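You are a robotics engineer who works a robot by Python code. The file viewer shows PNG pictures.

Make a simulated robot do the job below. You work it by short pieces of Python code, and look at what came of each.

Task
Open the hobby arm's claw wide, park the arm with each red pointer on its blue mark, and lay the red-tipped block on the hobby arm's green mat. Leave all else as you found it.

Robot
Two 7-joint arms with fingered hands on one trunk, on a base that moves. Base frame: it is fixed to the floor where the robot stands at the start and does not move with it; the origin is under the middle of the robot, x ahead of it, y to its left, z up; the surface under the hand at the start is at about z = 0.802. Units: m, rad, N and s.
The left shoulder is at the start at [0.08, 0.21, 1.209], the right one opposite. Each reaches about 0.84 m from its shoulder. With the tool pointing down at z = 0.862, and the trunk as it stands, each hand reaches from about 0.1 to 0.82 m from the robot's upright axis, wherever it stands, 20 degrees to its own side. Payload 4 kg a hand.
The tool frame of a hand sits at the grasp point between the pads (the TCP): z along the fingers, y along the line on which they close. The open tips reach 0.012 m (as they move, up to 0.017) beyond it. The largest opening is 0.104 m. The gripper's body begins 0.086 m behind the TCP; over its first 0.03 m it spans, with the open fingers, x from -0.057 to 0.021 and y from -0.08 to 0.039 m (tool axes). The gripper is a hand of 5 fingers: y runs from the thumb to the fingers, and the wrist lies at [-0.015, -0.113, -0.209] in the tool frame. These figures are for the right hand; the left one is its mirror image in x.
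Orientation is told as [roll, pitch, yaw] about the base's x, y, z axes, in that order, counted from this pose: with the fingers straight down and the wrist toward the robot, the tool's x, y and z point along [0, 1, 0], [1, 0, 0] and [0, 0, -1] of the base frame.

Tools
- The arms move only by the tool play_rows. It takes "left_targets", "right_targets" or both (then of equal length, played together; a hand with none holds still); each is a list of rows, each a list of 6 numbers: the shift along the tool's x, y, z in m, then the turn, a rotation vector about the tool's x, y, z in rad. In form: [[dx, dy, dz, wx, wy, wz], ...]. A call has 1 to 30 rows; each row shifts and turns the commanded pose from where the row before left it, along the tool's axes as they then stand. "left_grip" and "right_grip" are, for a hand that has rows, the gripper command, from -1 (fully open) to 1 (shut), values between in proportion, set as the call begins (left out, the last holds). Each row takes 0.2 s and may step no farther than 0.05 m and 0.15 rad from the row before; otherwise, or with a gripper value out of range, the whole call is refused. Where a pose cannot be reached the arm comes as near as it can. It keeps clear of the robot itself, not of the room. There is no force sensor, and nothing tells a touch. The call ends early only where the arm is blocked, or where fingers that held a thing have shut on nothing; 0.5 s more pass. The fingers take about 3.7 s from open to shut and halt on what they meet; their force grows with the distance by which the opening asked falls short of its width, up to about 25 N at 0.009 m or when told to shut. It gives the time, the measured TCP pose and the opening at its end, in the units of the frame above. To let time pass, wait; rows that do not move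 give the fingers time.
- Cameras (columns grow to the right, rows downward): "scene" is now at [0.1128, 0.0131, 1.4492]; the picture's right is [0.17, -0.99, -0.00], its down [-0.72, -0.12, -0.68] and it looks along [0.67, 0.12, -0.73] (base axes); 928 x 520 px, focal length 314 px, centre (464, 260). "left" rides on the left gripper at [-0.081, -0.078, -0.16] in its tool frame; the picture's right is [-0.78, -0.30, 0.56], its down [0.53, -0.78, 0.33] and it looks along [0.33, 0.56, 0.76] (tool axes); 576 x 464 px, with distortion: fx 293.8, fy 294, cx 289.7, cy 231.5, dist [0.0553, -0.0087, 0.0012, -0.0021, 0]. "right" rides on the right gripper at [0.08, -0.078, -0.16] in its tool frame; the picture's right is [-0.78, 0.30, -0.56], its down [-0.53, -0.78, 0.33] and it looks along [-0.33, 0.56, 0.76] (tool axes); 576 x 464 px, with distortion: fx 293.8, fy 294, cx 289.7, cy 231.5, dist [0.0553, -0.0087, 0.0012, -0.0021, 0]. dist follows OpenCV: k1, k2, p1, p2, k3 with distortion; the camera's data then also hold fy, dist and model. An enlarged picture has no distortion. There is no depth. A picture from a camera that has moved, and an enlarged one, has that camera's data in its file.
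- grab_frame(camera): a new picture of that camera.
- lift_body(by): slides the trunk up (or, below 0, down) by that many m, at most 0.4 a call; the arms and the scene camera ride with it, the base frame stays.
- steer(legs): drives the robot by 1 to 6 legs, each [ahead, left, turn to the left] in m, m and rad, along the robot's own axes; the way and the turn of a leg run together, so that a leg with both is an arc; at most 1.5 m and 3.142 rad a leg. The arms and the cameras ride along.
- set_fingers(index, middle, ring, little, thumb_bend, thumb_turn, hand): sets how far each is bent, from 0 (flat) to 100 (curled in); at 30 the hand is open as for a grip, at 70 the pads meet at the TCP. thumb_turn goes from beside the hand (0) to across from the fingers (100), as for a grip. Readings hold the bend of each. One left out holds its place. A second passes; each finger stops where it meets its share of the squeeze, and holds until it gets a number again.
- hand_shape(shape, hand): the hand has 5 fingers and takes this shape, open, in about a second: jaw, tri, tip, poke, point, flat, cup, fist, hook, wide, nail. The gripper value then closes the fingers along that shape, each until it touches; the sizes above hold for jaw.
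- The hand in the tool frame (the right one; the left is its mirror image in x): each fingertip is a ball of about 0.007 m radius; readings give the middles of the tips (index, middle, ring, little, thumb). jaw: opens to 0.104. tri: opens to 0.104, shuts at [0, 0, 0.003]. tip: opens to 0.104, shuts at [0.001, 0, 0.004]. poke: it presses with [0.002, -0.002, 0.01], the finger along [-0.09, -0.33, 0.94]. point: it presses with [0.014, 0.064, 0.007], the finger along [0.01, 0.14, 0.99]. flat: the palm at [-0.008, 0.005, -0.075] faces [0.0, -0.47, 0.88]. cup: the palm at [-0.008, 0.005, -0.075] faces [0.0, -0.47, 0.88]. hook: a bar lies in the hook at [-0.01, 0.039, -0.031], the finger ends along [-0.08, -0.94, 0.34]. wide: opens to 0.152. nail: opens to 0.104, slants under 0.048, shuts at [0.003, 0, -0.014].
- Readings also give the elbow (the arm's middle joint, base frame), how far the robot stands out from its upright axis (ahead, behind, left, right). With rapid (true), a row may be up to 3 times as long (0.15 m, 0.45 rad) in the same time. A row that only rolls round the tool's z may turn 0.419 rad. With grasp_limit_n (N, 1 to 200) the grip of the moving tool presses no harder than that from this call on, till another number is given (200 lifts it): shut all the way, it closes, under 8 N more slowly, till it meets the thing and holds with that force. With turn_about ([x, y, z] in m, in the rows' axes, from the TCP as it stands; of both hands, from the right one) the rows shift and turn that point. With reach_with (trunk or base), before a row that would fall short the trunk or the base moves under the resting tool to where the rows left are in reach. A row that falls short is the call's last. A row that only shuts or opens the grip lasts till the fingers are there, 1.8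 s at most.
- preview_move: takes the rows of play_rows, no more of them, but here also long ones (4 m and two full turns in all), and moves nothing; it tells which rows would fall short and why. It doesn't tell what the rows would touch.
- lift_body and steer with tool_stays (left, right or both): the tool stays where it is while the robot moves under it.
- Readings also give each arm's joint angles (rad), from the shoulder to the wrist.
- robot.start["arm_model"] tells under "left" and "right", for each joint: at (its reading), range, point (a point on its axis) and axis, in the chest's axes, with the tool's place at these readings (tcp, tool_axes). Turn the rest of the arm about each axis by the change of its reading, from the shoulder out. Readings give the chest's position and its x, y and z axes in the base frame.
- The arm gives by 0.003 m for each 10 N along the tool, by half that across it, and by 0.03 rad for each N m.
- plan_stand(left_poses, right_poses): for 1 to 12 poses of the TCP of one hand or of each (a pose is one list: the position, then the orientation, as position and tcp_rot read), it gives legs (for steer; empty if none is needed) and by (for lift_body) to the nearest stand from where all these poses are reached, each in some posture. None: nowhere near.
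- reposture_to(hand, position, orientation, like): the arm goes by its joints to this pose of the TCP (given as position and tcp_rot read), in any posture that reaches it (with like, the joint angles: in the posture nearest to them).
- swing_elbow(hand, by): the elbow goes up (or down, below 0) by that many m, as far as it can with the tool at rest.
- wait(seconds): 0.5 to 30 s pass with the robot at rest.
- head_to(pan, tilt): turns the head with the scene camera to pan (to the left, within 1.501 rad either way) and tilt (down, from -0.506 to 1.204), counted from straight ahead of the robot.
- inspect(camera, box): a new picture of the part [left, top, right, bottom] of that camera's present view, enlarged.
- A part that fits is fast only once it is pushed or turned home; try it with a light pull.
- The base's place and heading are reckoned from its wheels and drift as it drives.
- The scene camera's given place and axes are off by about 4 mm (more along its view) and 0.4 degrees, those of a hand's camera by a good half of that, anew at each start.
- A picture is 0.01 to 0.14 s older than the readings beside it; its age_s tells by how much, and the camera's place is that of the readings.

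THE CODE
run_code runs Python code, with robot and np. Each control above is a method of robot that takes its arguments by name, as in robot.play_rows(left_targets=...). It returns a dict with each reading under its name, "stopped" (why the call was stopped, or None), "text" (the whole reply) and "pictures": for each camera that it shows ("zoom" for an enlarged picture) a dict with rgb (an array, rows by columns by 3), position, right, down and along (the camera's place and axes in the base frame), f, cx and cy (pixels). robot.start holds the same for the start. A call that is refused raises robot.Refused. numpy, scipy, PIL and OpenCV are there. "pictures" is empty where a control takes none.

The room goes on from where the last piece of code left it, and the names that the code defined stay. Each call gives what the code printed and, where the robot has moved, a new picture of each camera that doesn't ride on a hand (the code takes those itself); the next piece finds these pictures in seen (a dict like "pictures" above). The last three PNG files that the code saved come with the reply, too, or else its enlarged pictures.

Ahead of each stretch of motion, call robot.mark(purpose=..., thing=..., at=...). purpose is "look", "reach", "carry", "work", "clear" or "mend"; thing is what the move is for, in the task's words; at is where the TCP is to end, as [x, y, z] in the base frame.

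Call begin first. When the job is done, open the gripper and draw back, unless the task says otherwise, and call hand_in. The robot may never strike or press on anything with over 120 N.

Request:
begin()

```text
The code runs in /workdir/runs/start0.
t: 0.0
left_position: [0.507, 0.1281, 1.048]
left_tcp_rot: [-0.002, 0.002, -0.001]
left_width: 0.1038
left_shape: jaw
left_bend: [30.0, 30.0, 30.0, 30.0, 30.0, 97.0]
left_fingertips: [[-0.0063, 0.0581, 0.0034], [0.0113, 0.0593, 0.005], [0.0279, 0.0594, 0.0006], [0.0429, 0.0571, -0.019], [-0.0002, -0.0591, 0.002]]
left_joint angles: [-0.339, 0.792, 0.157, 1.88, -0.25, -2.007, 0.007]
left_elbow: [0.2696, 0.1416, 0.9852]
right_position: [0.4294, -0.2216, 0.9959]
right_tcp_rot: [0.0, 0.003, -0.001]
right_width: 0.1037
right_shape: jaw
right_bend: [30.0, 30.0, 30.0, 30.0, 30.0, 97.0]
right_fingertips: [[0.0062, 0.0573, 0.0029], [-0.0108, 0.0582, 0.0031], [-0.0277, 0.0587, 0.0004], [-0.0427, 0.0571, -0.0185], [0.0001, -0.0593, 0.0026]]
right_joint angles: [0.209, 0.457, -0.11, 2.208, 0.117, -2.014, -0.009]
right_elbow: [0.1913, -0.2367, 0.9314]
trunk travel left (down, up): [-0.584, 0.256]
robot x, y, heading: [0.0003, -0.0021, -0.003]
stands out: [0.583, 0.27, 0.292, 0.287]
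chest position: [0.0021, -0.001, 1.2098]
chest axes: [[1.0, 0.0, -0.0024], [0.0, 1.0, 0.0004], [0.0024, -0.0004, 1.0]]
head pan, tilt: [0.171, 0.82]
at 0 s; pictures: scene
```

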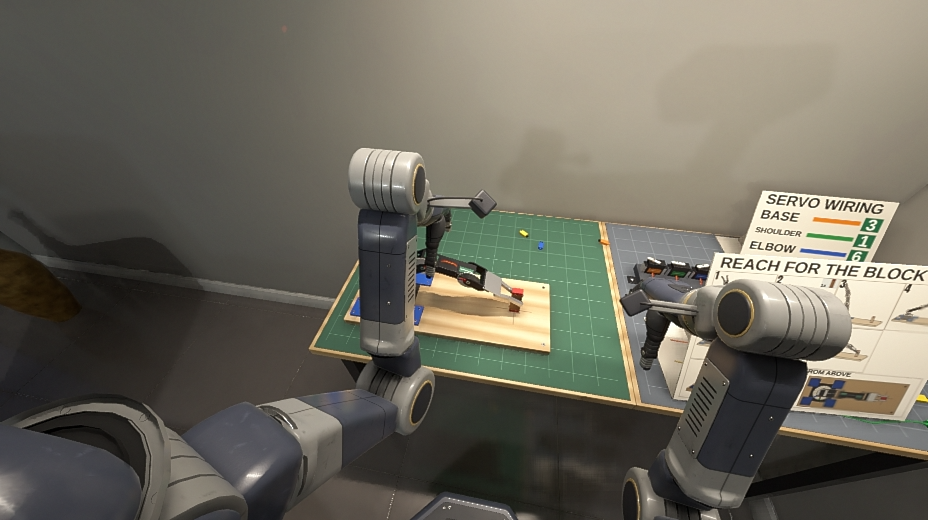

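```python
from PIL import Image
import os
def save(p,name):
    Image.fromarray(np.asarray(p['rgb']).astype('uint8')).save(name)
print(robot.start.keys())
print(robot.start['arm_model'])
r=robot.inspect(camera='scene',box=[330,200,630,380]); save(r['pictures']['zoom'],'z.png')
print({k:v for k,v in r['pictures']['zoom'].items() if k!='rgb'})
r=robot.grab_frame(camera='left'); L0=r['pictures']['left']; save(L0,'l.png')
print({k:v for k,v in L0.items() if k!='rgb'})
r=robot.grab_frame(camera='right'); R0=r['pictures']['right']; save(R0,'r.png')
```

```text
dict_keys(['stopped', 'text', 't', 'left_position', 'left_tcp_rot', 'left_width', 'left_shape', 'left_bend', 'left_fingertips', 'left_joint angles', 'left_elbow', 'right_position', 'right_tcp_rot', 'right_width', 'right_shape', 'right_bend', 'right_fingertips', 'right_joint angles', 'right_elbow', 'trunk travel left (down, up)', 'robot x, y, heading', 'stands out', 'chest position', 'chest axes', 'head pan, tilt', 'pictures', 'arm_model'])
{'left': {'at': [-0.33842, 0.79186, 0.15691, 1.87989, -0.25011, -2.00661, 0.00785], 'range': [[-1.8675, 1.8675], [-1.15192, 2.16421], [-2.56563, 2.56563], [0.03491, 2.56563], [-2.86234, 2.86234], [-2.00713, 2.00713], [-3.00197, 3.00197]], 'point': [[0.0769, 0.2105, 0.0702], [0.0771, 0.2104, 0.0002], [0.1376, 0.1892, -0.0629], [0.2649, 0.1411, -0.2241], [0.2926, 0.1455, -0.1302], [0.3877, 0.1441, 0.0503], [0.4301, 0.1441, -0.0055]], 'axis': [[-0.0024, 0.0004, 1.0], [-0.3321, -0.9433, -0.0005], [-0.673, 0.2366, 0.7008], [-0.2247, -0.9681, 0.1111], [-0.4666, 0.0068, -0.8845], [-0.006, -1.0, -0.0045], [-0.6048, 0.0, 0.7964]], 'slides': [False, False, False, False, False, False, False], 'tcp': [0.502, 0.1291, -0.1585], 'tool_axes': [[-0.0002, 1.0, -0.0002], [1.0, 0.0002, 0.0037], [0.0037,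 -0.0002, -1.0]]}, 'right': {'at': [0.20926, 0.45728, -0.11013, 2.20732, 0.11624, -2.01324, -0.00908], 'range': [[-1.8675, 1.8675], [-1.15192, 2.16421], [-2.56563, 2.56563], [0.03491, 2.56563], [-2.86234, 2.86234], [-2.00713, 2.00713], [-3.00197, 3.00197]], 'point': [[0.0769, -0.2095, 0.0704], [0.0771, -0.2096, 0.0004], [0.1161, -0.2178, -0.0803], [0.1894, -0.2356, -0.2773], [0.216, -0.234, -0.183], [0.3101, -0.2355, -0.0019], [0.3524, -0.2355, -0.0577]], 'axis': [[0.0024, -0.0004, -1.0], [-0.2078, -0.9782, -0.0001], [0.4341, -0.0921, -0.8962], [-0.1101, -0.9927, 0.0486], [0.461, -0.0077, 0.8874], [-0.0072, -1.0, -0.0049], [0.6045, -0.0005, -0.7966]], 'slides': [False, False, False, False, False, False, False], 'tcp': [0.4243, -0.2206, -0.2108], 'tool_axes': [[0.0, 1.0, -0.0006], [1.0, 0.0, 0.0034], [0.0034, -0.0006, -1.0]]}}
{'position': array([0.1128, 0.0131, 1.4492]), 'right': array([ 1.697e-01, -9.855e-01, -8.000e-04]), 'down': array([-0.7226, -0.1239, -0.6801]), 'along': array([ 0.6701,  0.116 , -0.7331]), 'f': 907.7, 'cx': 417.8, 'cy': 173.3, 'age_s': 0.075}
{'position': array([0.4285, 0.0483, 1.2079]), 'right': array([-0.2966, -0.7764, -0.5561]), 'down': array([-0.7778,  0.5342, -0.3309]), 'along': array([ 0.554 ,  0.3344, -0.7624]), 'f': 293.8, 'cx': 289.7, 'cy': 231.5, 'fy': 294.0, 'dist': array([ 0.0553, -0.0087,  0.0012, -0.0021,  0.    ]), 'model': 'radial', 'age_s': 0.103}
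at 0 s; pictures: z.png, l.png, r.png
```

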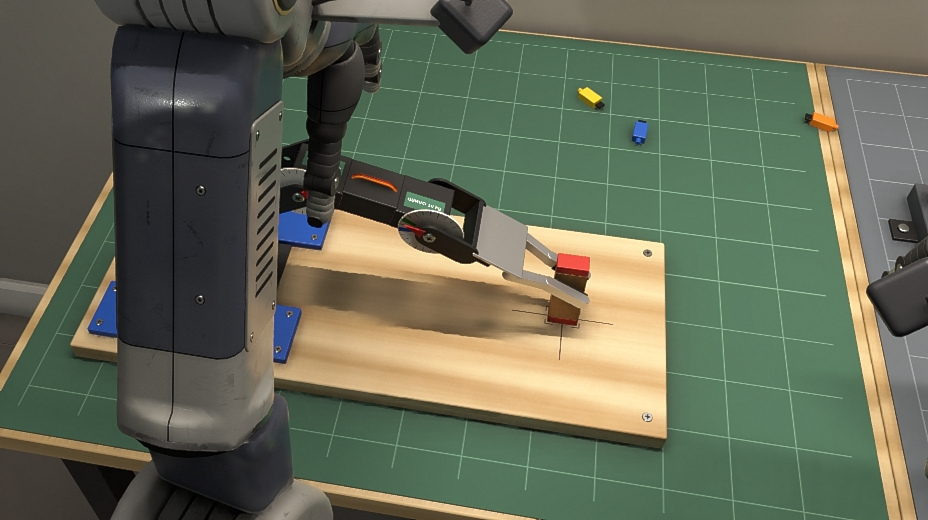

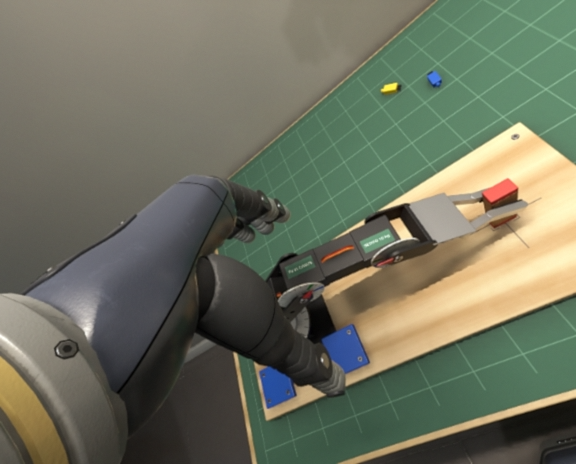

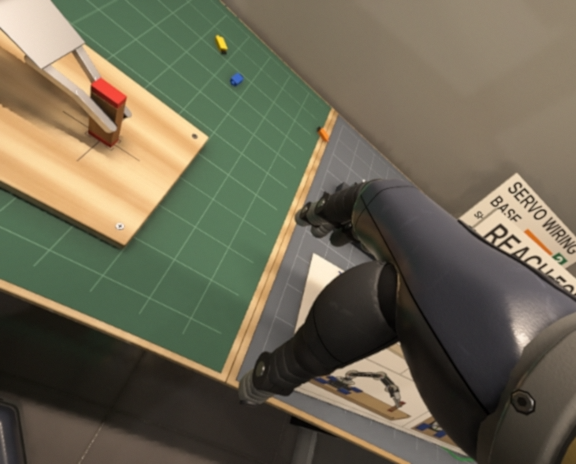

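```python
def zoom(cam,box,name):
    r=robot.inspect(camera=cam,box=box); p=r['pictures']['zoom']; save(p,name); return p
Z1=zoom('left',[250,220,370,350],'a.png')
Z2=zoom('left',[340,160,550,300],'b.png')
Z3=zoom('scene',[620,170,928,440],'c.png')
```

```text
at 0 s; pictures: a.png, b.png, c.png
```

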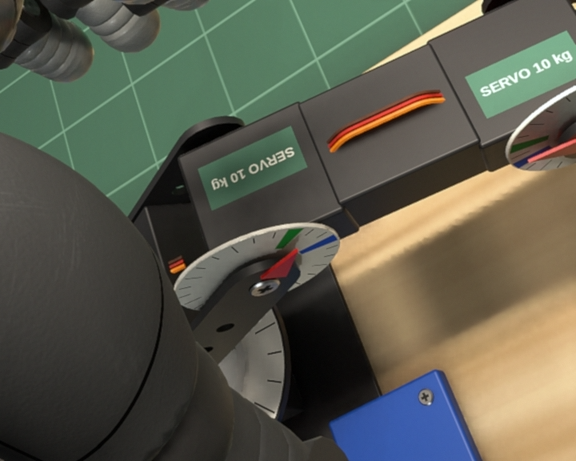

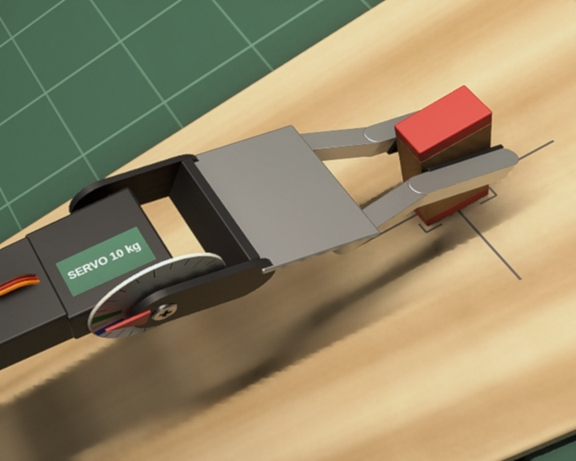

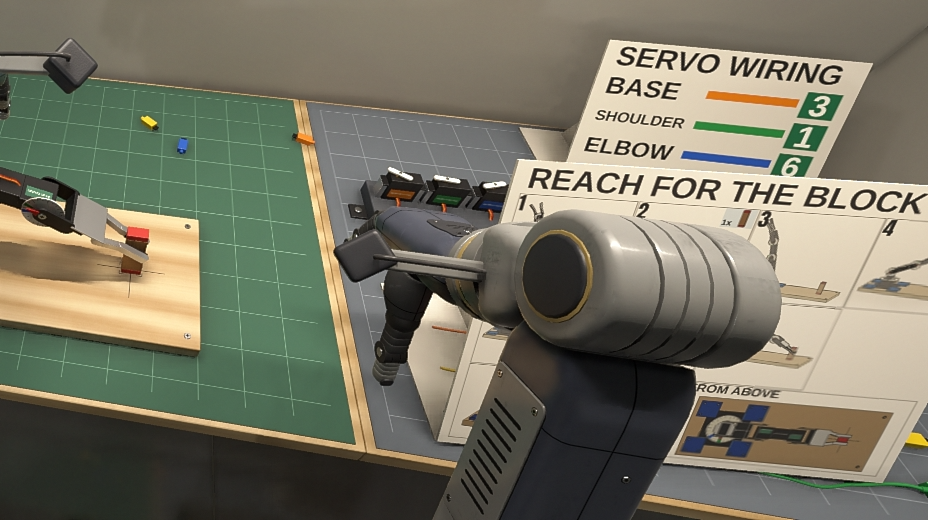

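```python
Z4=zoom('scene',[440,250,540,325],'a.png')
Z5=zoom('left',[360,225,430,281],'b.png')
Z6=zoom('right',[0,0,180,165],'c.png')
```

```text
at 0 s; pictures: a.png, b.png, c.png
```

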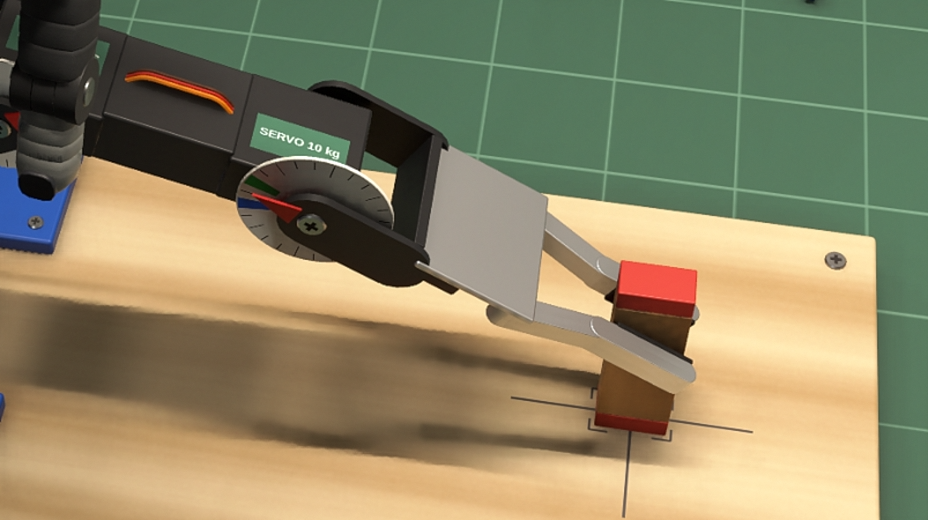

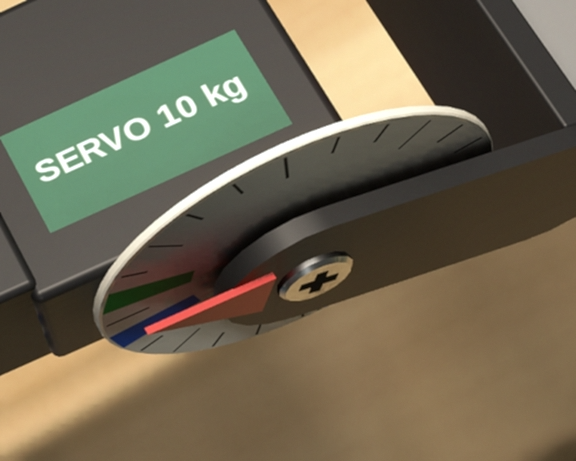

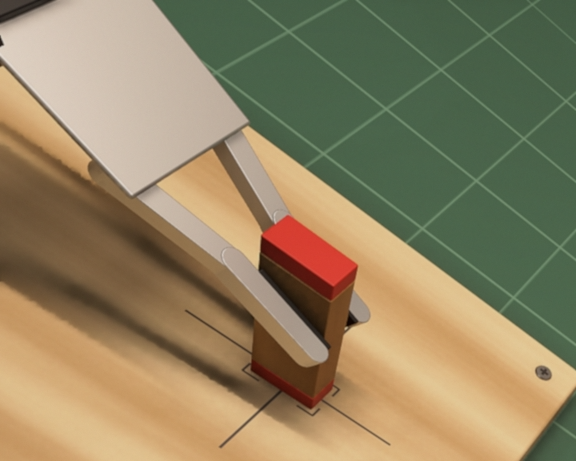

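```python
Z7=zoom('left',[265,268,335,324],'a.png')
Z8=zoom('scene',[790,350,928,430],'b.png')
Z9=zoom('right',[300,340,460,464],'c.png')
```

```text
at 0 s; pictures: a.png, b.png, c.png
```

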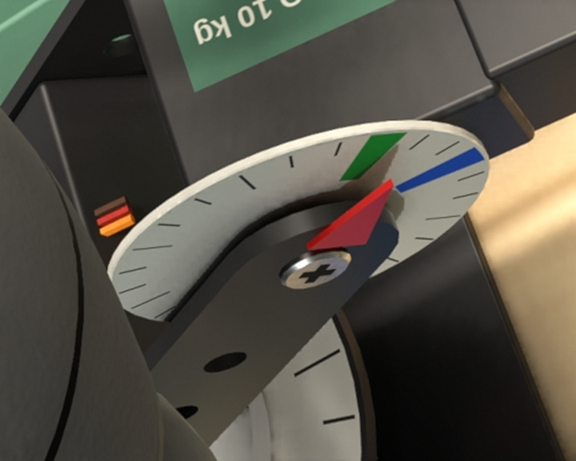

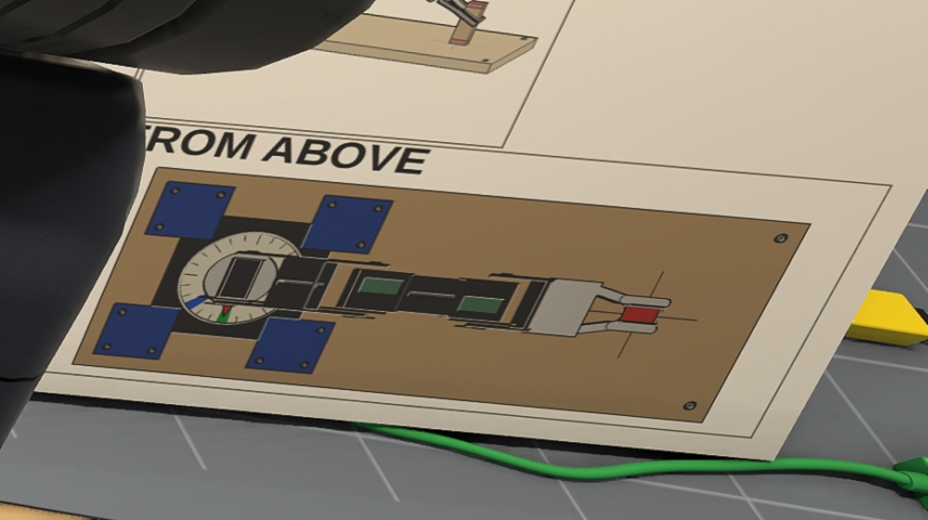

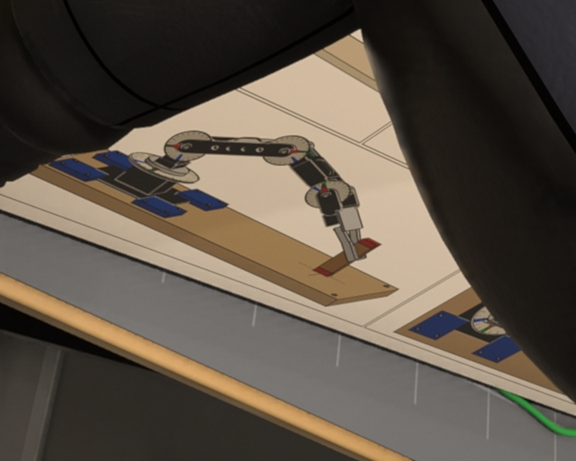

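```python
import cv2
from scipy.spatial.transform import Rotation as Rot
np.set_printoptions(precision=4,suppress=True,linewidth=150)
def ray(p,u,v):
    if 'dist' in p and p['dist'] is not None and np.any(np.asarray(p['dist'])!=0):
        K=np.array([[p['f'],0,p['cx']],[0,p.get('fy',p['f']),p['cy']],[0,0,1.]])
        x,y=cv2.undistortPoints(np.array([[[u,v]]],float),K,np.asarray(p['dist'],float))[0,0]
    else:
        x=(u-p['cx'])/p['f']; y=(v-p['cy'])/p.get('fy',p['f'])
    d=np.array(p['along'])+x*np.array(p['right'])+y*np.array(p['down'])
    return np.array(p['position'],float),d/np.linalg.norm(d)
def proj(p,X):
    d=np.asarray(X,float)-p['position']
    x=d@p['right']/(d@p['along']); y=d@p['down']/(d@p['along'])
    if 'dist' in p and p['dist'] is not None and np.any(np.asarray(p['dist'])!=0):
        k1,k2,p1,p2,k3=p['dist']; r2=x*x+y*y; k=1+k1*r2+k2*r2*r2
        x,y=x*k+2*p1*x*y+p2*(r2+2*x*x), y*k+p1*(r2+2*y*y)+2*p2*x*y
    return np.stack([p['cx']+p['f']*x,p['cy']+p.get('fy',p['f'])*y],-1)
def tri(*obs):
    A=np.zeros((3,3));b=np.zeros(3);rs=[]
    for p,u,v in obs:
        o,d=ray(p,u,v);M=np.eye(3)-np.outer(d,d);A+=M;b+=M@o;rs.append((o,M))
    X=np.linalg.solve(A,b)
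    return X,np.array([np.linalg.norm(M@(X-o)) for o,M in rs])
def onplane(p,u,v,ax,val):
    o,d=ray(p,u,v); return o+d*(val-o[ax])/d[ax]
for z in (Z2,Z4,Z6): print({k:v for k,v in z.items() if k!='rgb'})
print('blk far-left',tri((Z4,622,261),(Z2,395,126),(Z6,286,214)))
print('blk far-right',tri((Z4,697,270),(Z2,465,86),(Z6,357,265)))
print('blk near-right',tri((Z4,696,305),(Z2,492,113),(Z6,333,290)))
print('blk near-left',tri((Z4,617,294),(Z2,420,155),(Z6,261,234)))
print('blk bottom near-left',tri((Z4,595,425),(Z2,427,226),(Z6,251,368)))
print('blk bottom near-right',tri((Z4,666,434),(Z2,489,191),(Z6,313,408)))
print('plate near-right',tri((Z4,534,319),(Z2,378,232),(Z6,133,196)))
print('plate far-right',tri((Z4,547,196),(Z2,292,125),(Z6,248,123)))
print('plate near-left',tri((Z4,416,263),(Z2,264,271)))
print('wrist screw',tri((Z4,311,224),(Z5,318,281)))
Z0=zoom('scene',[330,200,630,380],'z.png')
print('elbow screw',tri((Z0,299,197),(Z7,317,272)))
print('board screw FR',tri((Z4,835,261),(Z6,543,373)))
print('board screw NR',tri((Z0,647,417),(R0,120,226)))
Z10=zoom('scene',[405,245,460,290],'a.png')
Z11=zoom('scene',[485,275,540,320],'b.png')
Z12=zoom('left',[440,170,540,250],'c.png')
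```

```text
{'position': array([0.4285, 0.0483, 1.2079]), 'right': array([-0.2966, -0.7764, -0.5561]), 'down': array([-0.7778,  0.5342, -0.3309]), 'along': array([ 0.554 ,  0.3344, -0.7624]), 'f': 835.8, 'cx': -142.7, 'cy': 234.8, 'age_s': 0.103}
{'position': array([0.1128, 0.0131, 1.4492]), 'right': array([ 0.1697, -0.9855, -0.0008]), 'down': array([-0.7226, -0.1239, -0.6801]), 'along': array([ 0.6701,  0.116 , -0.7331]), 'f': 2178.5, 'cx': 283.7, 'cy': 69.3, 'age_s': 0.075}
{'position': array([ 0.3512, -0.1414,  1.1544]), 'right': array([ 0.297 , -0.7766,  0.5555]), 'down': array([-0.7775, -0.5344, -0.3314]), 'along': array([ 0.5543, -0.3335, -0.7626]), 'f': 845.8, 'cx': 813.9, 'cy': 644.3, 'age_s': 0.078}
blk far-left (array([ 0.5668, -0.0214,  0.8854]), array([0.0032, 0.0009, 0.0024]))
blk far-right (array([ 0.567 , -0.0459,  0.885 ]), array([0.0028, 0.0006, 0.0024]))
blk near-right (array([ 0.5542, -0.0462,  0.8829]), array([0.0027, 0.0009, 0.002 ]))
blk near-left (array([ 0.5536, -0.021 ,  0.8847]), array([0.0033, 0.0007, 0.0029]))
blk bottom near-left (array([ 0.5547, -0.0214,  0.8077]), array([0.0033, 0.0009, 0.0029]))
blk bottom near-right (array([ 0.5551, -0.0466,  0.8077]), array([0.0033, 0.0015, 0.0025]))
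plate near-right (array([0.5352, 0.0051, 0.8889]), array([0.0026, 0.0005, 0.0023]))
plate far-right (array([0.5865, 0.0049, 0.889 ]), array([0.0028, 0.0009, 0.0021]))
plate near-left (array([0.5383, 0.0433, 0.9014]), array([0.001, 0.001]))
wrist screw (array([0.5379, 0.0777, 0.9142]), array([0.0004, 0.0004]))
elbow screw (array([0.5369, 0.1766, 0.9438]), array([0.0008, 0.0008]))
board screw FR (array([ 0.6452, -0.1049,  0.8037]), array([0.003, 0.003]))
board screw NR (array([ 0.4823, -0.1039,  0.7999]), array([0.0017, 0.0017]))
at 0 s; pictures: a.png, b.png, c.png
```

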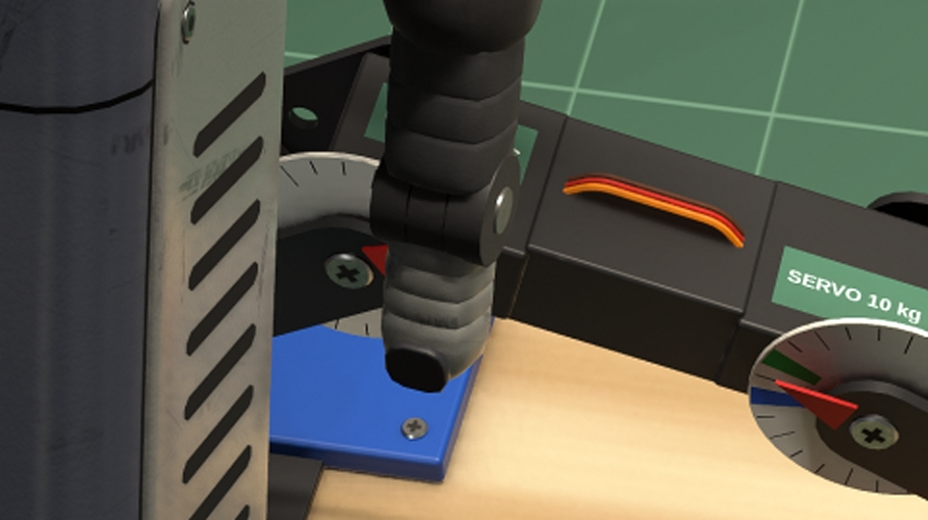

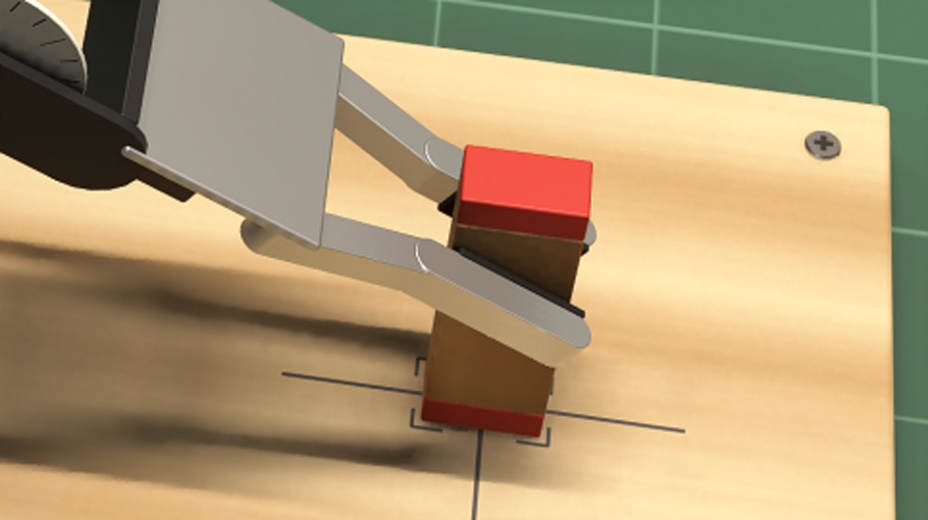

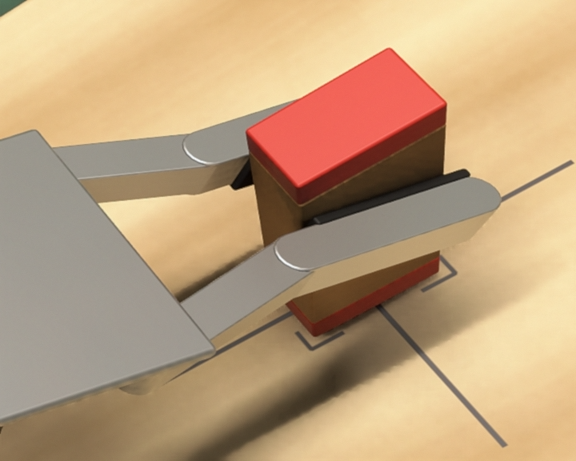

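```python
def rectify(p,C,e1,e2,half=0.035,n=700):
    s=np.linspace(-half,half,n); U,V=np.meshgrid(s,-s)
    X=np.asarray(C)+U[...,None]*np.asarray(e1)+V[...,None]*np.asarray(e2)
    uv=proj(p,X).astype('float32')
    return cv2.remap(np.asarray(p['rgb']).astype('uint8'),uv[...,0],uv[...,1],cv2.INTER_CUBIC)
def savea(a,name): Image.fromarray(np.asarray(a).astype('uint8')).save(name)
ey=np.array([0,-1.,0]);ez=np.array([0,0,1.]);ex=np.array([1.,0,0])
Z13=zoom('scene',[450,262,492,292],'z.png')
a=rectify(Z7,[0.5425,0.1766,0.9438],ey,ez,n=600)
b=rectify(Z5,[0.5435,0.0777,0.9142],ey,ez,n=600)
c=rectify(Z13,[0.5435,0.0777,0.9142],ey,ez,n=600)
savea(np.hstack([a,b,c]),'a.png')
S0=robot.start['pictures']['scene']
savea(rectify(S0,[0.6,0.0,0.785],ey,ex,half=0.55,n=1100),'b.png')
Z14=zoom('scene',[795,372,850,412],'c.png')
```

```text
at 0 s; pictures: a.png, b.png, c.png
```

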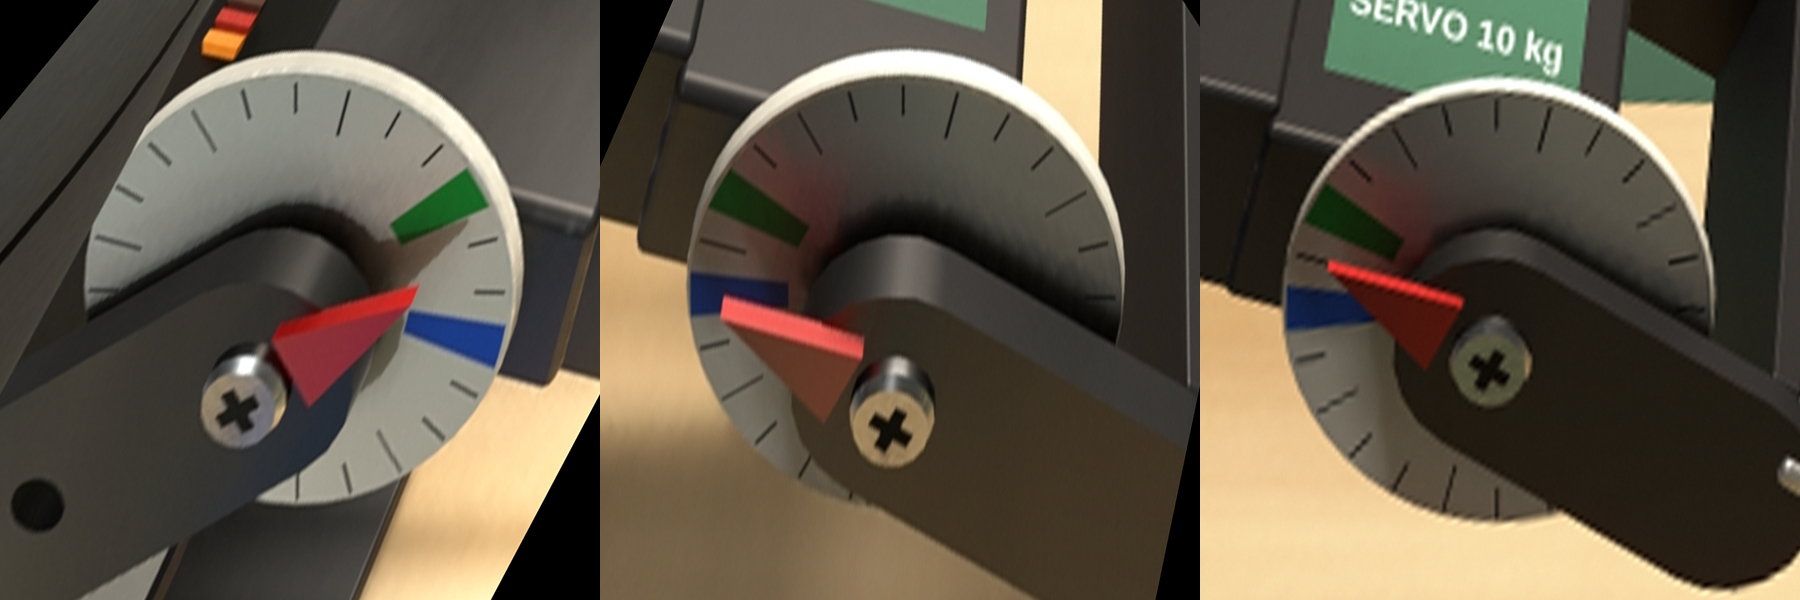

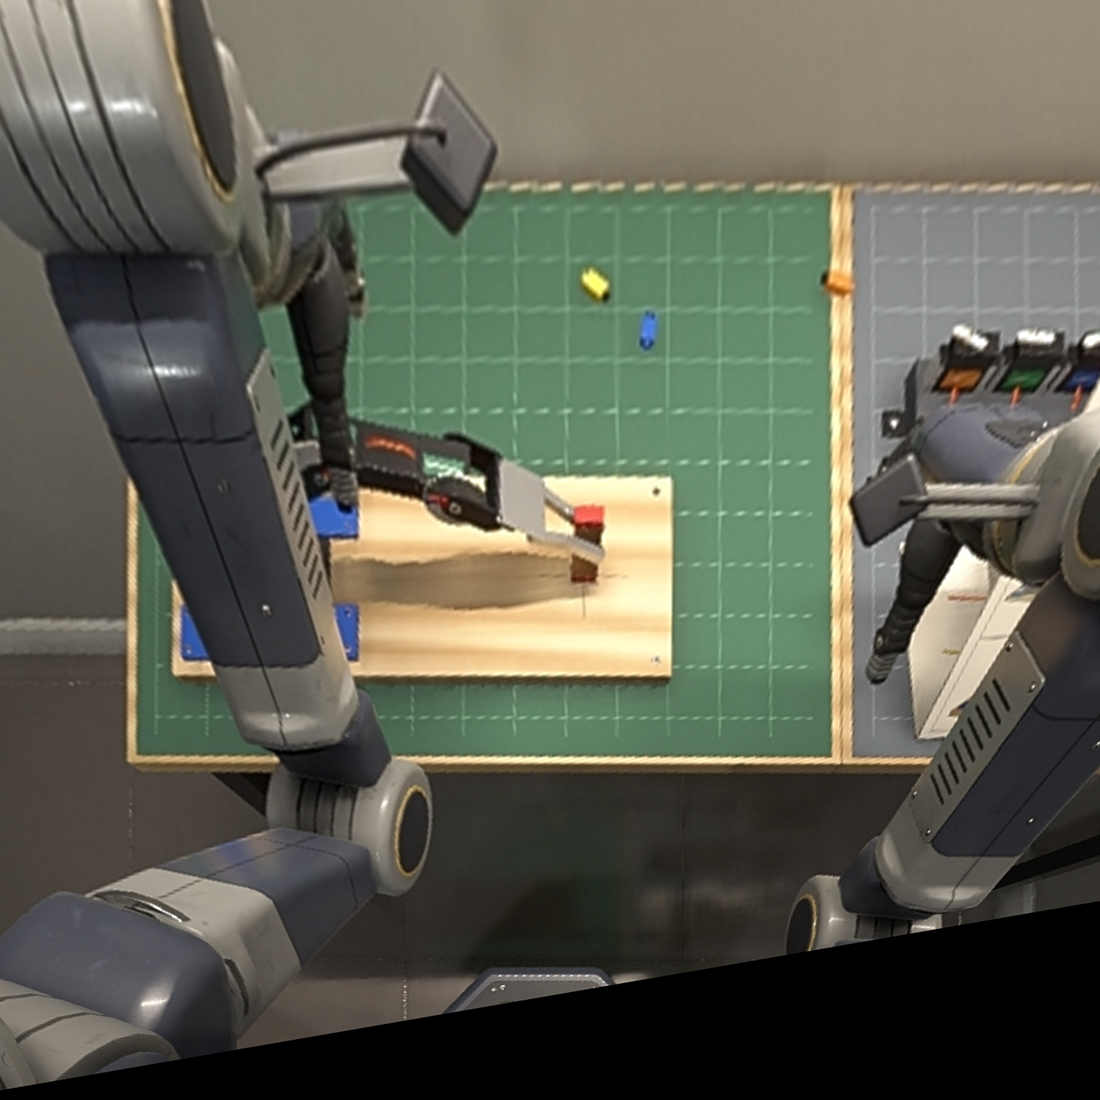

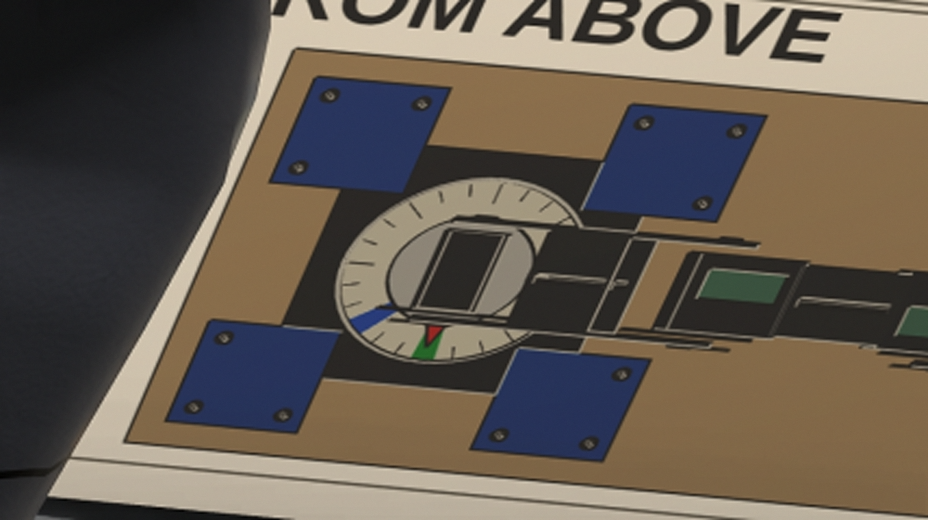

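```python
from PIL import ImageDraw
SZ={'scene':(928,520),'left':(576,464),'right':(576,464)}
def frame(cam):
    p=robot.grab_frame(camera=cam)['pictures'][cam]; p['cam']=cam; return p
def zoomat(cam,X,mag=6,base=None,name=None):
    base=base or frame(cam)
    u,v=proj(base,X); W,H=SZ[cam]; w,h=W/mag,H/mag
    if not(0<u<W and 0<v<H): return None
    l=min(max(u-w/2,0),W-w); t=min(max(v-h/2,0),H-h)
    p=robot.inspect(camera=cam,box=[int(l),int(t),int(l+w),int(t+h)])['pictures']['zoom']; p['cam']=cam
    if name: save(p,name)
    return p
def crop(p,uv,half=50,sc=3,label=''):
    u,v=int(round(uv[0])),int(round(uv[1]))
    im=Image.fromarray(np.asarray(p['rgb']).astype('uint8')).crop((u-half,v-half,u+half,v+half)).resize((2*half*sc,2*half*sc),Image.BICUBIC)
    d=ImageDraw.Draw(im); d.text((3,3),label,fill=(255,0,255))
    return im,(u-half,v-half)
F0={c:frame(c) for c in SZ}
pts={'FR':[0.645,-0.105,0.803],'NR':[0.483,-0.104,0.801],'bNR':[0.554,-0.046,0.884],'pFR':[0.5865,0.005,0.889],'wS':[0.538,0.0777,0.914],'foot':[0.485,0.198,0.812]}
def sheet(pts,cams,F,name,half=50,sc=3):
    T={};n=2*half*sc
    im=Image.new('RGB',(n*len(pts),n*len(cams)))
    for i,(k,X) in enumerate(pts.items()):
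        for j,c in enumerate(cams):
            p=zoomat(c,X,6,F[c])
            if p is None: continue
            t,o=crop(p,proj(p,X),half,sc,k+' '+c); im.paste(t,(i*n,j*n)); T[(i,j)]=(k,p,o,sc,n)
    im.save(name); return T
T=sheet(pts,['scene','left','right'],F0,'a.png')
```

```text
at 0 s; pictures: a.png
```

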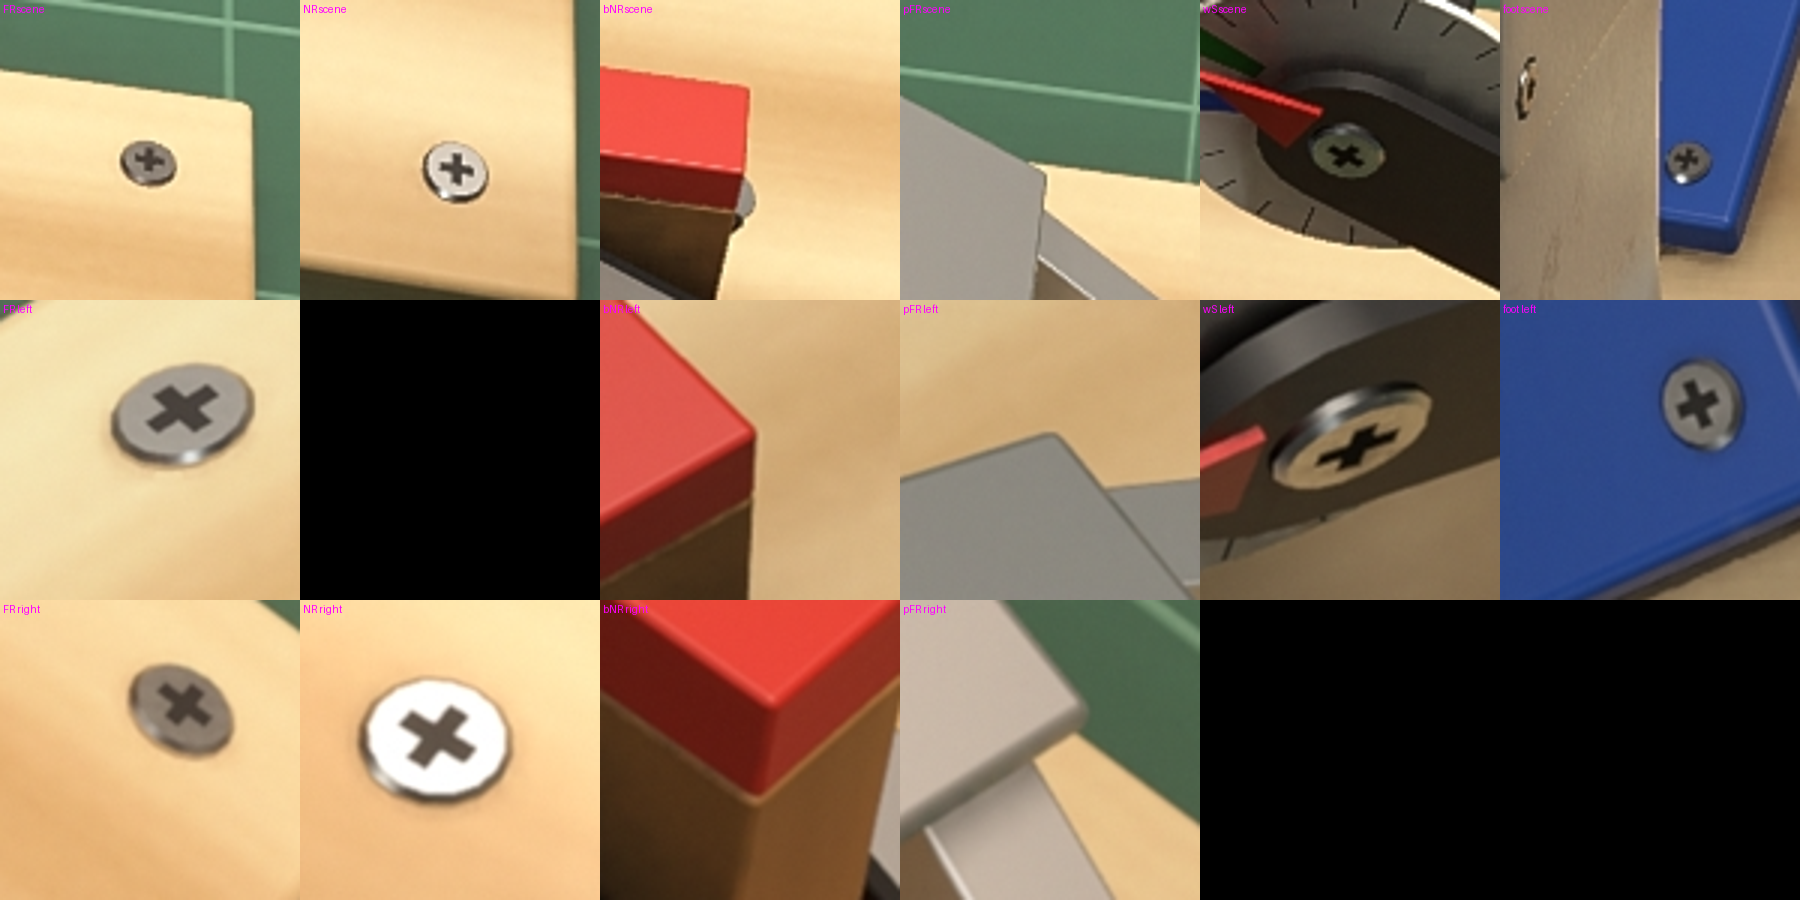

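```python
from scipy.optimize import least_squares
OBS=[]
def lite(p): return {k:v for k,v in p.items() if k!='rgb'}
def addT(T,clicks):
    n=list(T.values())[0][4]
    for x,y in clicks:
        k,p,o,sc,n=T[(int(x//n),int(y//n))]
        OBS.append((k,lite(p),o[0]+(x%n+0.5)/sc-0.5,o[1]+(y%n+0.5)/sc-0.5,0.5))
addT(T,[(149,160),(456,169),(742,171),(1046,176),(1346,155),(1689,160),(182,409),(752,432),(1053,435),(1357,447),(1697,403),(184,706),(437,737),(773,702),(1084,708)])
for z,c in ((Z0,'scene'),(Z4,'scene'),(Z10,'scene'),(Z11,'scene'),(Z13,'scene'),(Z1,'left'),(Z2,'left'),(Z5,'left'),(Z7,'left'),(Z12,'left'),(Z6,'right')): z['cam']=c
def add(k,*obs,s=1.5):
    for p,u,v in obs: OBS.append((k,lite(p),u,v,s))
add('eS',(Z10,347,273),(Z7,317,272))
add('bFL',(Z11,466,146),(Z12,247,131),(Z6,286,214))
add('bFR',(Z11,592,162),(Z12,389,48),(Z6,357,265))
add('bNL',(Z11,458,204),(Z12,298,188),(Z6,261,234))
add('bbNL',(Z11,421,419),(Z12,314,336),(Z6,251,368))
add('bbNR',(Z11,540,436),(Z12,439,271),(Z6,313,408))
add('pNR',(Z11,321,245),(Z12,214,351),(Z6,133,194))
add('crossN',(Z4,624,517),(Z12,505,446),(Z6,221,446))
add('crossR',(Z11,685,431),(Z12,573,162),(Z6,390,444))
# grid crossings
GR=[]
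def grid_obs(cam,base,x0=0.433,y0=-0.221,s=0.0508,z=0.785):
    out=[]
    for i in range(0,10):
        for j in range(0,12):
            X=np.array([x0+i*s,y0+j*s,z]); u,v=proj(base,X); W,H=SZ[cam]
            if (X-base['position'])@base['along']<0.05 or not(15<u<W-15 and 15<v<H-15): continue
            a=rectify(base,X,ey,ex,half=0.014,n=20).astype(float)
            if ((a[...,1]>a[...,0]+8)&(a[...,1]>a[...,2]+5)).mean()<0.999: continue
            if (i+j)%2: continue
            p=zoomat(cam,X,4,base); n=141
            a=rectify(p,X,ey,ex,half=0.014,n=n).astype(float).mean(2)
            if a.min()<5: continue
            def pk(c):
                c=c-np.median(c); k=c.argmax(); 
                if k<12 or k>n-13: return None
                w=np.clip(c[k-12:k+13]-0.3*c[k],0,None); return (w*np.arange(k-12,k+13)).sum()/w.sum()
            cu,cv=pk(a.mean(0)),pk(a.mean(1))
            if cu is None or cv is None: continue
            Y=X+ey*(cu-70)*0.0002-ex*(cv-70)*0.0002
            u,v=proj(p,Y); out.append((i,j,lite(p),u,v))
    return out
for c in SZ:
    g=grid_obs(c,F0[c]); print(c,len(g)); GR+=g
CAL={c:np.zeros(6) for c in SZ}
def corr(p,cal=None):
    e=(cal or CAL)[p['cam']]; M=np.stack([p['right'],p['down'],p['along']],1)
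    M2=M@Rot.from_rotvec(e[3:]).as_matrix(); q=dict(p)
    q['position']=np.asarray(p['position'])+M@e[:3]; q['right'],q['down'],q['along']=M2.T
    return q
def BA():
    global CAL,P3,GP
    keys=sorted({o[0] for o in OBS if sum(q[0]==o[0] for q in OBS)>1})
    X0=[tri(*[(corr(p),u,v) for k2,p,u,v,s in OBS if k2==k])[0] for k in keys]
    x0=np.concatenate([np.concatenate([CAL[c] for c in SZ]),[0.433,-0.221,0.785,0.0508,0],np.ravel(X0)])
    sig=np.concatenate([[.003,.003,.005],[.005]*3,[.0016,.0016,.003],[.0027]*3,[.0016,.0016,.003],[.0027]*3])
    def f(x):
        cal={c:x[6*i:6*i+6] for i,c in enumerate(SZ)}; g=x[18:23]; X=dict(zip(keys,x[23:].reshape(-1,3)))
        r=[x[:18]/sig]
        for k,p,u,v,s in OBS:
            if k in X: r.append((proj(corr(p,cal),X[k])-[u,v])/np.hypot(s,p['f']*0.0006))
        c_,s_=np.cos(g[4]),np.sin(g[4])
        for i,j,p,u,v in GR:
            Y=np.array([g[0]+g[3]*(c_*i-s_*j),g[1]+g[3]*(s_*i+c_*j),g[2]])
            r.append((proj(corr(p,cal),Y)-[u,v])/(p['f']*0.001))
        return np.concatenate(r)
    so=least_squares(f,x0,loss='soft_l1',x_scale=0.001)
    x=so.x; CAL={c:x[6*i:6*i+6] for i,c in enumerate(SZ)}; GP=x[18:23]; P3=dict(zip(keys,x[23:].reshape(-1,3)))
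    print('rms',np.sqrt(np.mean(so.fun**2)),np.abs(so.fun).max()); print(CAL); print('grid',GP)
    for k in keys: print(k,P3[k])
BA()
```

```text
scene 24
left 21
right 13
rms 0.3269730522664282 1.4655859241580507
{'scene': array([-0.0003, -0.0016, -0.0005,  0.004 ,  0.0031,  0.0026]), 'left': array([ 0.    , -0.0007, -0.002 , -0.001 , -0.    ,  0.0033]), 'right': array([-0.0012,  0.0004,  0.0009,  0.0017, -0.0014, -0.0022])}
grid [ 0.43   -0.2199  0.7951  0.0506 -0.0059]
FR [ 0.6395 -0.1048  0.8143]
NR [ 0.4774 -0.1037  0.8145]
bFL [ 0.5651 -0.0219  0.8895]
bFR [ 0.5654 -0.0463  0.889 ]
bNL [ 0.5519 -0.0218  0.8888]
bNR [ 0.5521 -0.0461  0.8891]
bbNL [ 0.5521 -0.0219  0.8141]
bbNR [ 0.552  -0.0465  0.8137]
crossN [ 0.517  -0.0342  0.8137]
crossR [ 0.5581 -0.0761  0.8139]
eS [0.5337 0.1734 0.9524]
foot [0.4843 0.1898 0.8228]
pFR [0.5849 0.0041 0.8928]
pNR [0.5333 0.0044 0.8933]
wS [0.5326 0.0756 0.9271]
at 0 s; pictures: 096_zoom.png, 097_zoom.png, 098_zoom.png
```

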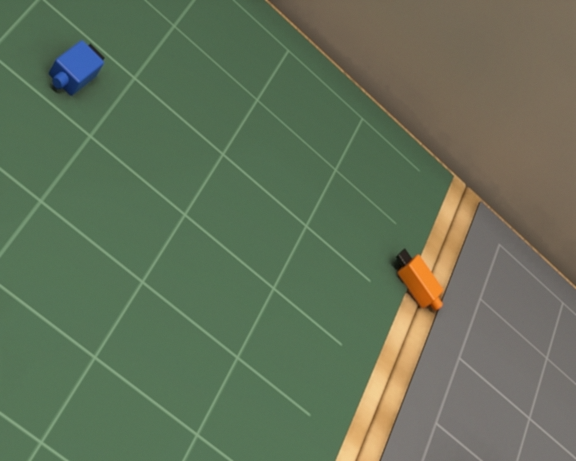

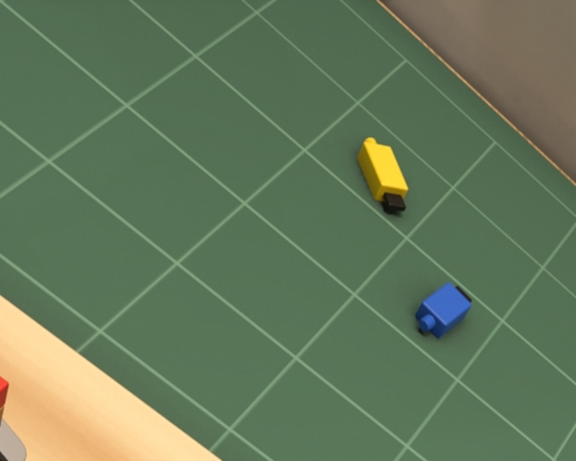

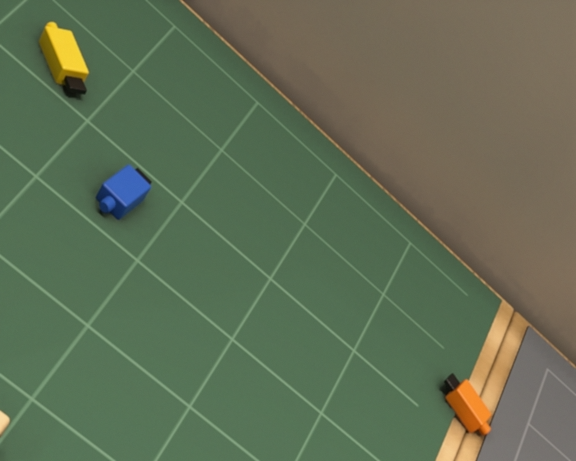

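```python
def BA(show=True):
    global CAL,P3,GP
    keys=sorted({o[0] for o in OBS if sum(q[0]==o[0] for q in OBS)>1})
    X0=[tri(*[(corr(p),u,v) for k2,p,u,v,s in OBS if k2==k])[0] for k in keys]
    x0=np.concatenate([np.concatenate([CAL[c] for c in SZ]),GP,np.ravel(X0)])
    sig=np.concatenate([[.003,.003,.005],[.005]*3,[.0016,.0016,.003],[.0027]*3,[.0016,.0016,.003],[.0027]*3])
    def f(x):
        cal={c:x[6*i:6*i+6] for i,c in enumerate(SZ)}; g=x[18:23]; X=dict(zip(keys,x[23:].reshape(-1,3)))
        r=[x[:18]/sig,[(g[2]-0.802)/0.001,(g[3]-0.05)/0.0001]]
        for k,p,u,v,s in OBS:
            if k in X: r.append((proj(corr(p,cal),X[k])-[u,v])/np.hypot(s,p['f']*0.0006))
        c_,s_=np.cos(g[4]),np.sin(g[4])
        for i,j,p,u,v in GR:
            Y=np.array([g[0]+g[3]*(c_*i-s_*j),g[1]+g[3]*(s_*i+c_*j),g[2]])
            r.append((proj(corr(p,cal),Y)-[u,v])/(p['f']*0.001))
        return np.concatenate(r)
    so=least_squares(f,x0,loss='soft_l1',x_scale=0.001)
    x=so.x; CAL={c:x[6*i:6*i+6] for i,c in enumerate(SZ)}; GP=x[18:23]; P3=dict(zip(keys,x[23:].reshape(-1,3)))
    print('rms',np.sqrt(np.mean(so.fun**2)),np.abs(so.fun).max()); print(CAL); print('grid',GP)
    if show:
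        for k in keys: print(k,P3[k])
BA()
def T3(*obs): return tri(*[(corr(p),u,v) for p,u,v in obs])
print('near knee top',T3((Z11,433,256),(Z12,302,251),(Z6,232,256)))
print('near tip top ctr',T3((Z11,574,334),(Z12,477,196),(Z6,316,351)))
print('far knee top',T3((Z11,443,156),(Z12,207,148),(Z6,282,217)))
print('plate NL',T3((Z11,127,147),(Z2,263,269)))
print('pad near L',T3((Z11,461,250),(Z12,316,220),(Z6,259,268)))
print('pad near R',T3((Z11,584,313),(Z12,467,173),(Z6,329,348)))
print('midlink far L',T3((Z10,568,117),(Z1,299,102)))
print('midlink far R',T3((Z10,778,182),(Z1,428,43)))
print('midlink near L',T3((Z10,529,245),(Z1,343,207)))
print('midlink near R',T3((Z10,742,311),(Z1,481,146)))
print('midlink near L bottom',T3((Z10,512,317),(Z1,359,229)))
print('midlink near R bottom',T3((Z10,720,381),(Z1,488,171)))
c30,s30=np.cos(np.pi/6),np.sin(np.pi/6)
ua=np.array([0,-c30,-s30]); un=np.array([0,-s30,c30])
K=T3((Z11,433,256),(Z12,302,251),(Z6,232,256))[0]; C=K.copy(); C[0]=(P3['pFR'][0]+P3['pNR'][0])/2
print(C)
savea(np.hstack([rectify(corr(z),C,ua,ex,half=0.06,n=600) for z in (Z11,Z2,Z6)]),'a.png')
```

```text
rms 0.3407475864601218 1.4786467282104734
{'scene': array([ 0.0006, -0.0021,  0.002 ,  0.0041,  0.0033,  0.0027]), 'left': array([ 0.0005, -0.0005, -0.0044, -0.0009,  0.0001,  0.0034]), 'right': array([-0.0011, -0.0002, -0.0014,  0.0021, -0.0015, -0.0018])}
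grid [ 0.4283 -0.2177  0.8018  0.05   -0.0061]
FR [ 0.6352 -0.104   0.8207]
NR [ 0.4751 -0.103   0.8208]
bFL [ 0.5618 -0.0221  0.8949]
bFR [ 0.5621 -0.0462  0.8943]
bNL [ 0.5488 -0.022   0.8942]
bNR [ 0.5489 -0.0461  0.8944]
bbNL [ 0.549  -0.0222  0.8204]
bbNR [ 0.5488 -0.0464  0.8201]
crossN [ 0.5142 -0.0343  0.82  ]
crossR [ 0.5549 -0.0757  0.8203]
eS [0.5308 0.1709 0.957 ]
foot [0.4819 0.1869 0.829 ]
pFR [0.5813 0.0035 0.8981]
pNR [0.5304 0.0038 0.8986]
wS [0.5297 0.0741 0.932 ]
near knee top (array([ 0.5421, -0.018 ,  0.8851]), array([0.0004, 0.0002, 0.0002]))
near tip top ctr (array([ 0.5425, -0.0476,  0.8658]), array([0.0003, 0.0002, 0.0002]))
far knee top (array([ 0.5668, -0.018 ,  0.8852]), array([0.0007, 0.0004, 0.0004]))
plate NL (array([0.531 , 0.0409, 0.9199]), array([0.0001, 0.0001]))
pad near L (array([ 0.5471, -0.0236,  0.8813]), array([0.0002, 0.0001, 0.0001]))
pad near R (array([ 0.5472, -0.0493,  0.8655]), array([0.0003, 0.0001, 0.0002]))
midlink far L (array([0.5746, 0.1395, 0.9582]), array([0.0001, 0.0001]))
midlink far R (array([0.5731, 0.0996, 0.9492]), array([0.0002, 0.0002]))
midlink near L (array([0.5371, 0.138 , 0.9635]), array([0.0004, 0.0004]))
midlink near R (array([0.5361, 0.0992, 0.9542]), array([0.0001, 0.0001]))
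midlink near L bottom (array([0.5381, 0.1433, 0.9422]), array([0.0003, 0.0003]))
midlink near R bottom (array([0.5383, 0.1049, 0.9311]), array([0.0006, 0.0006]))
[ 0.5558 -0.018   0.8851]
at 0 s; pictures: a.png
```

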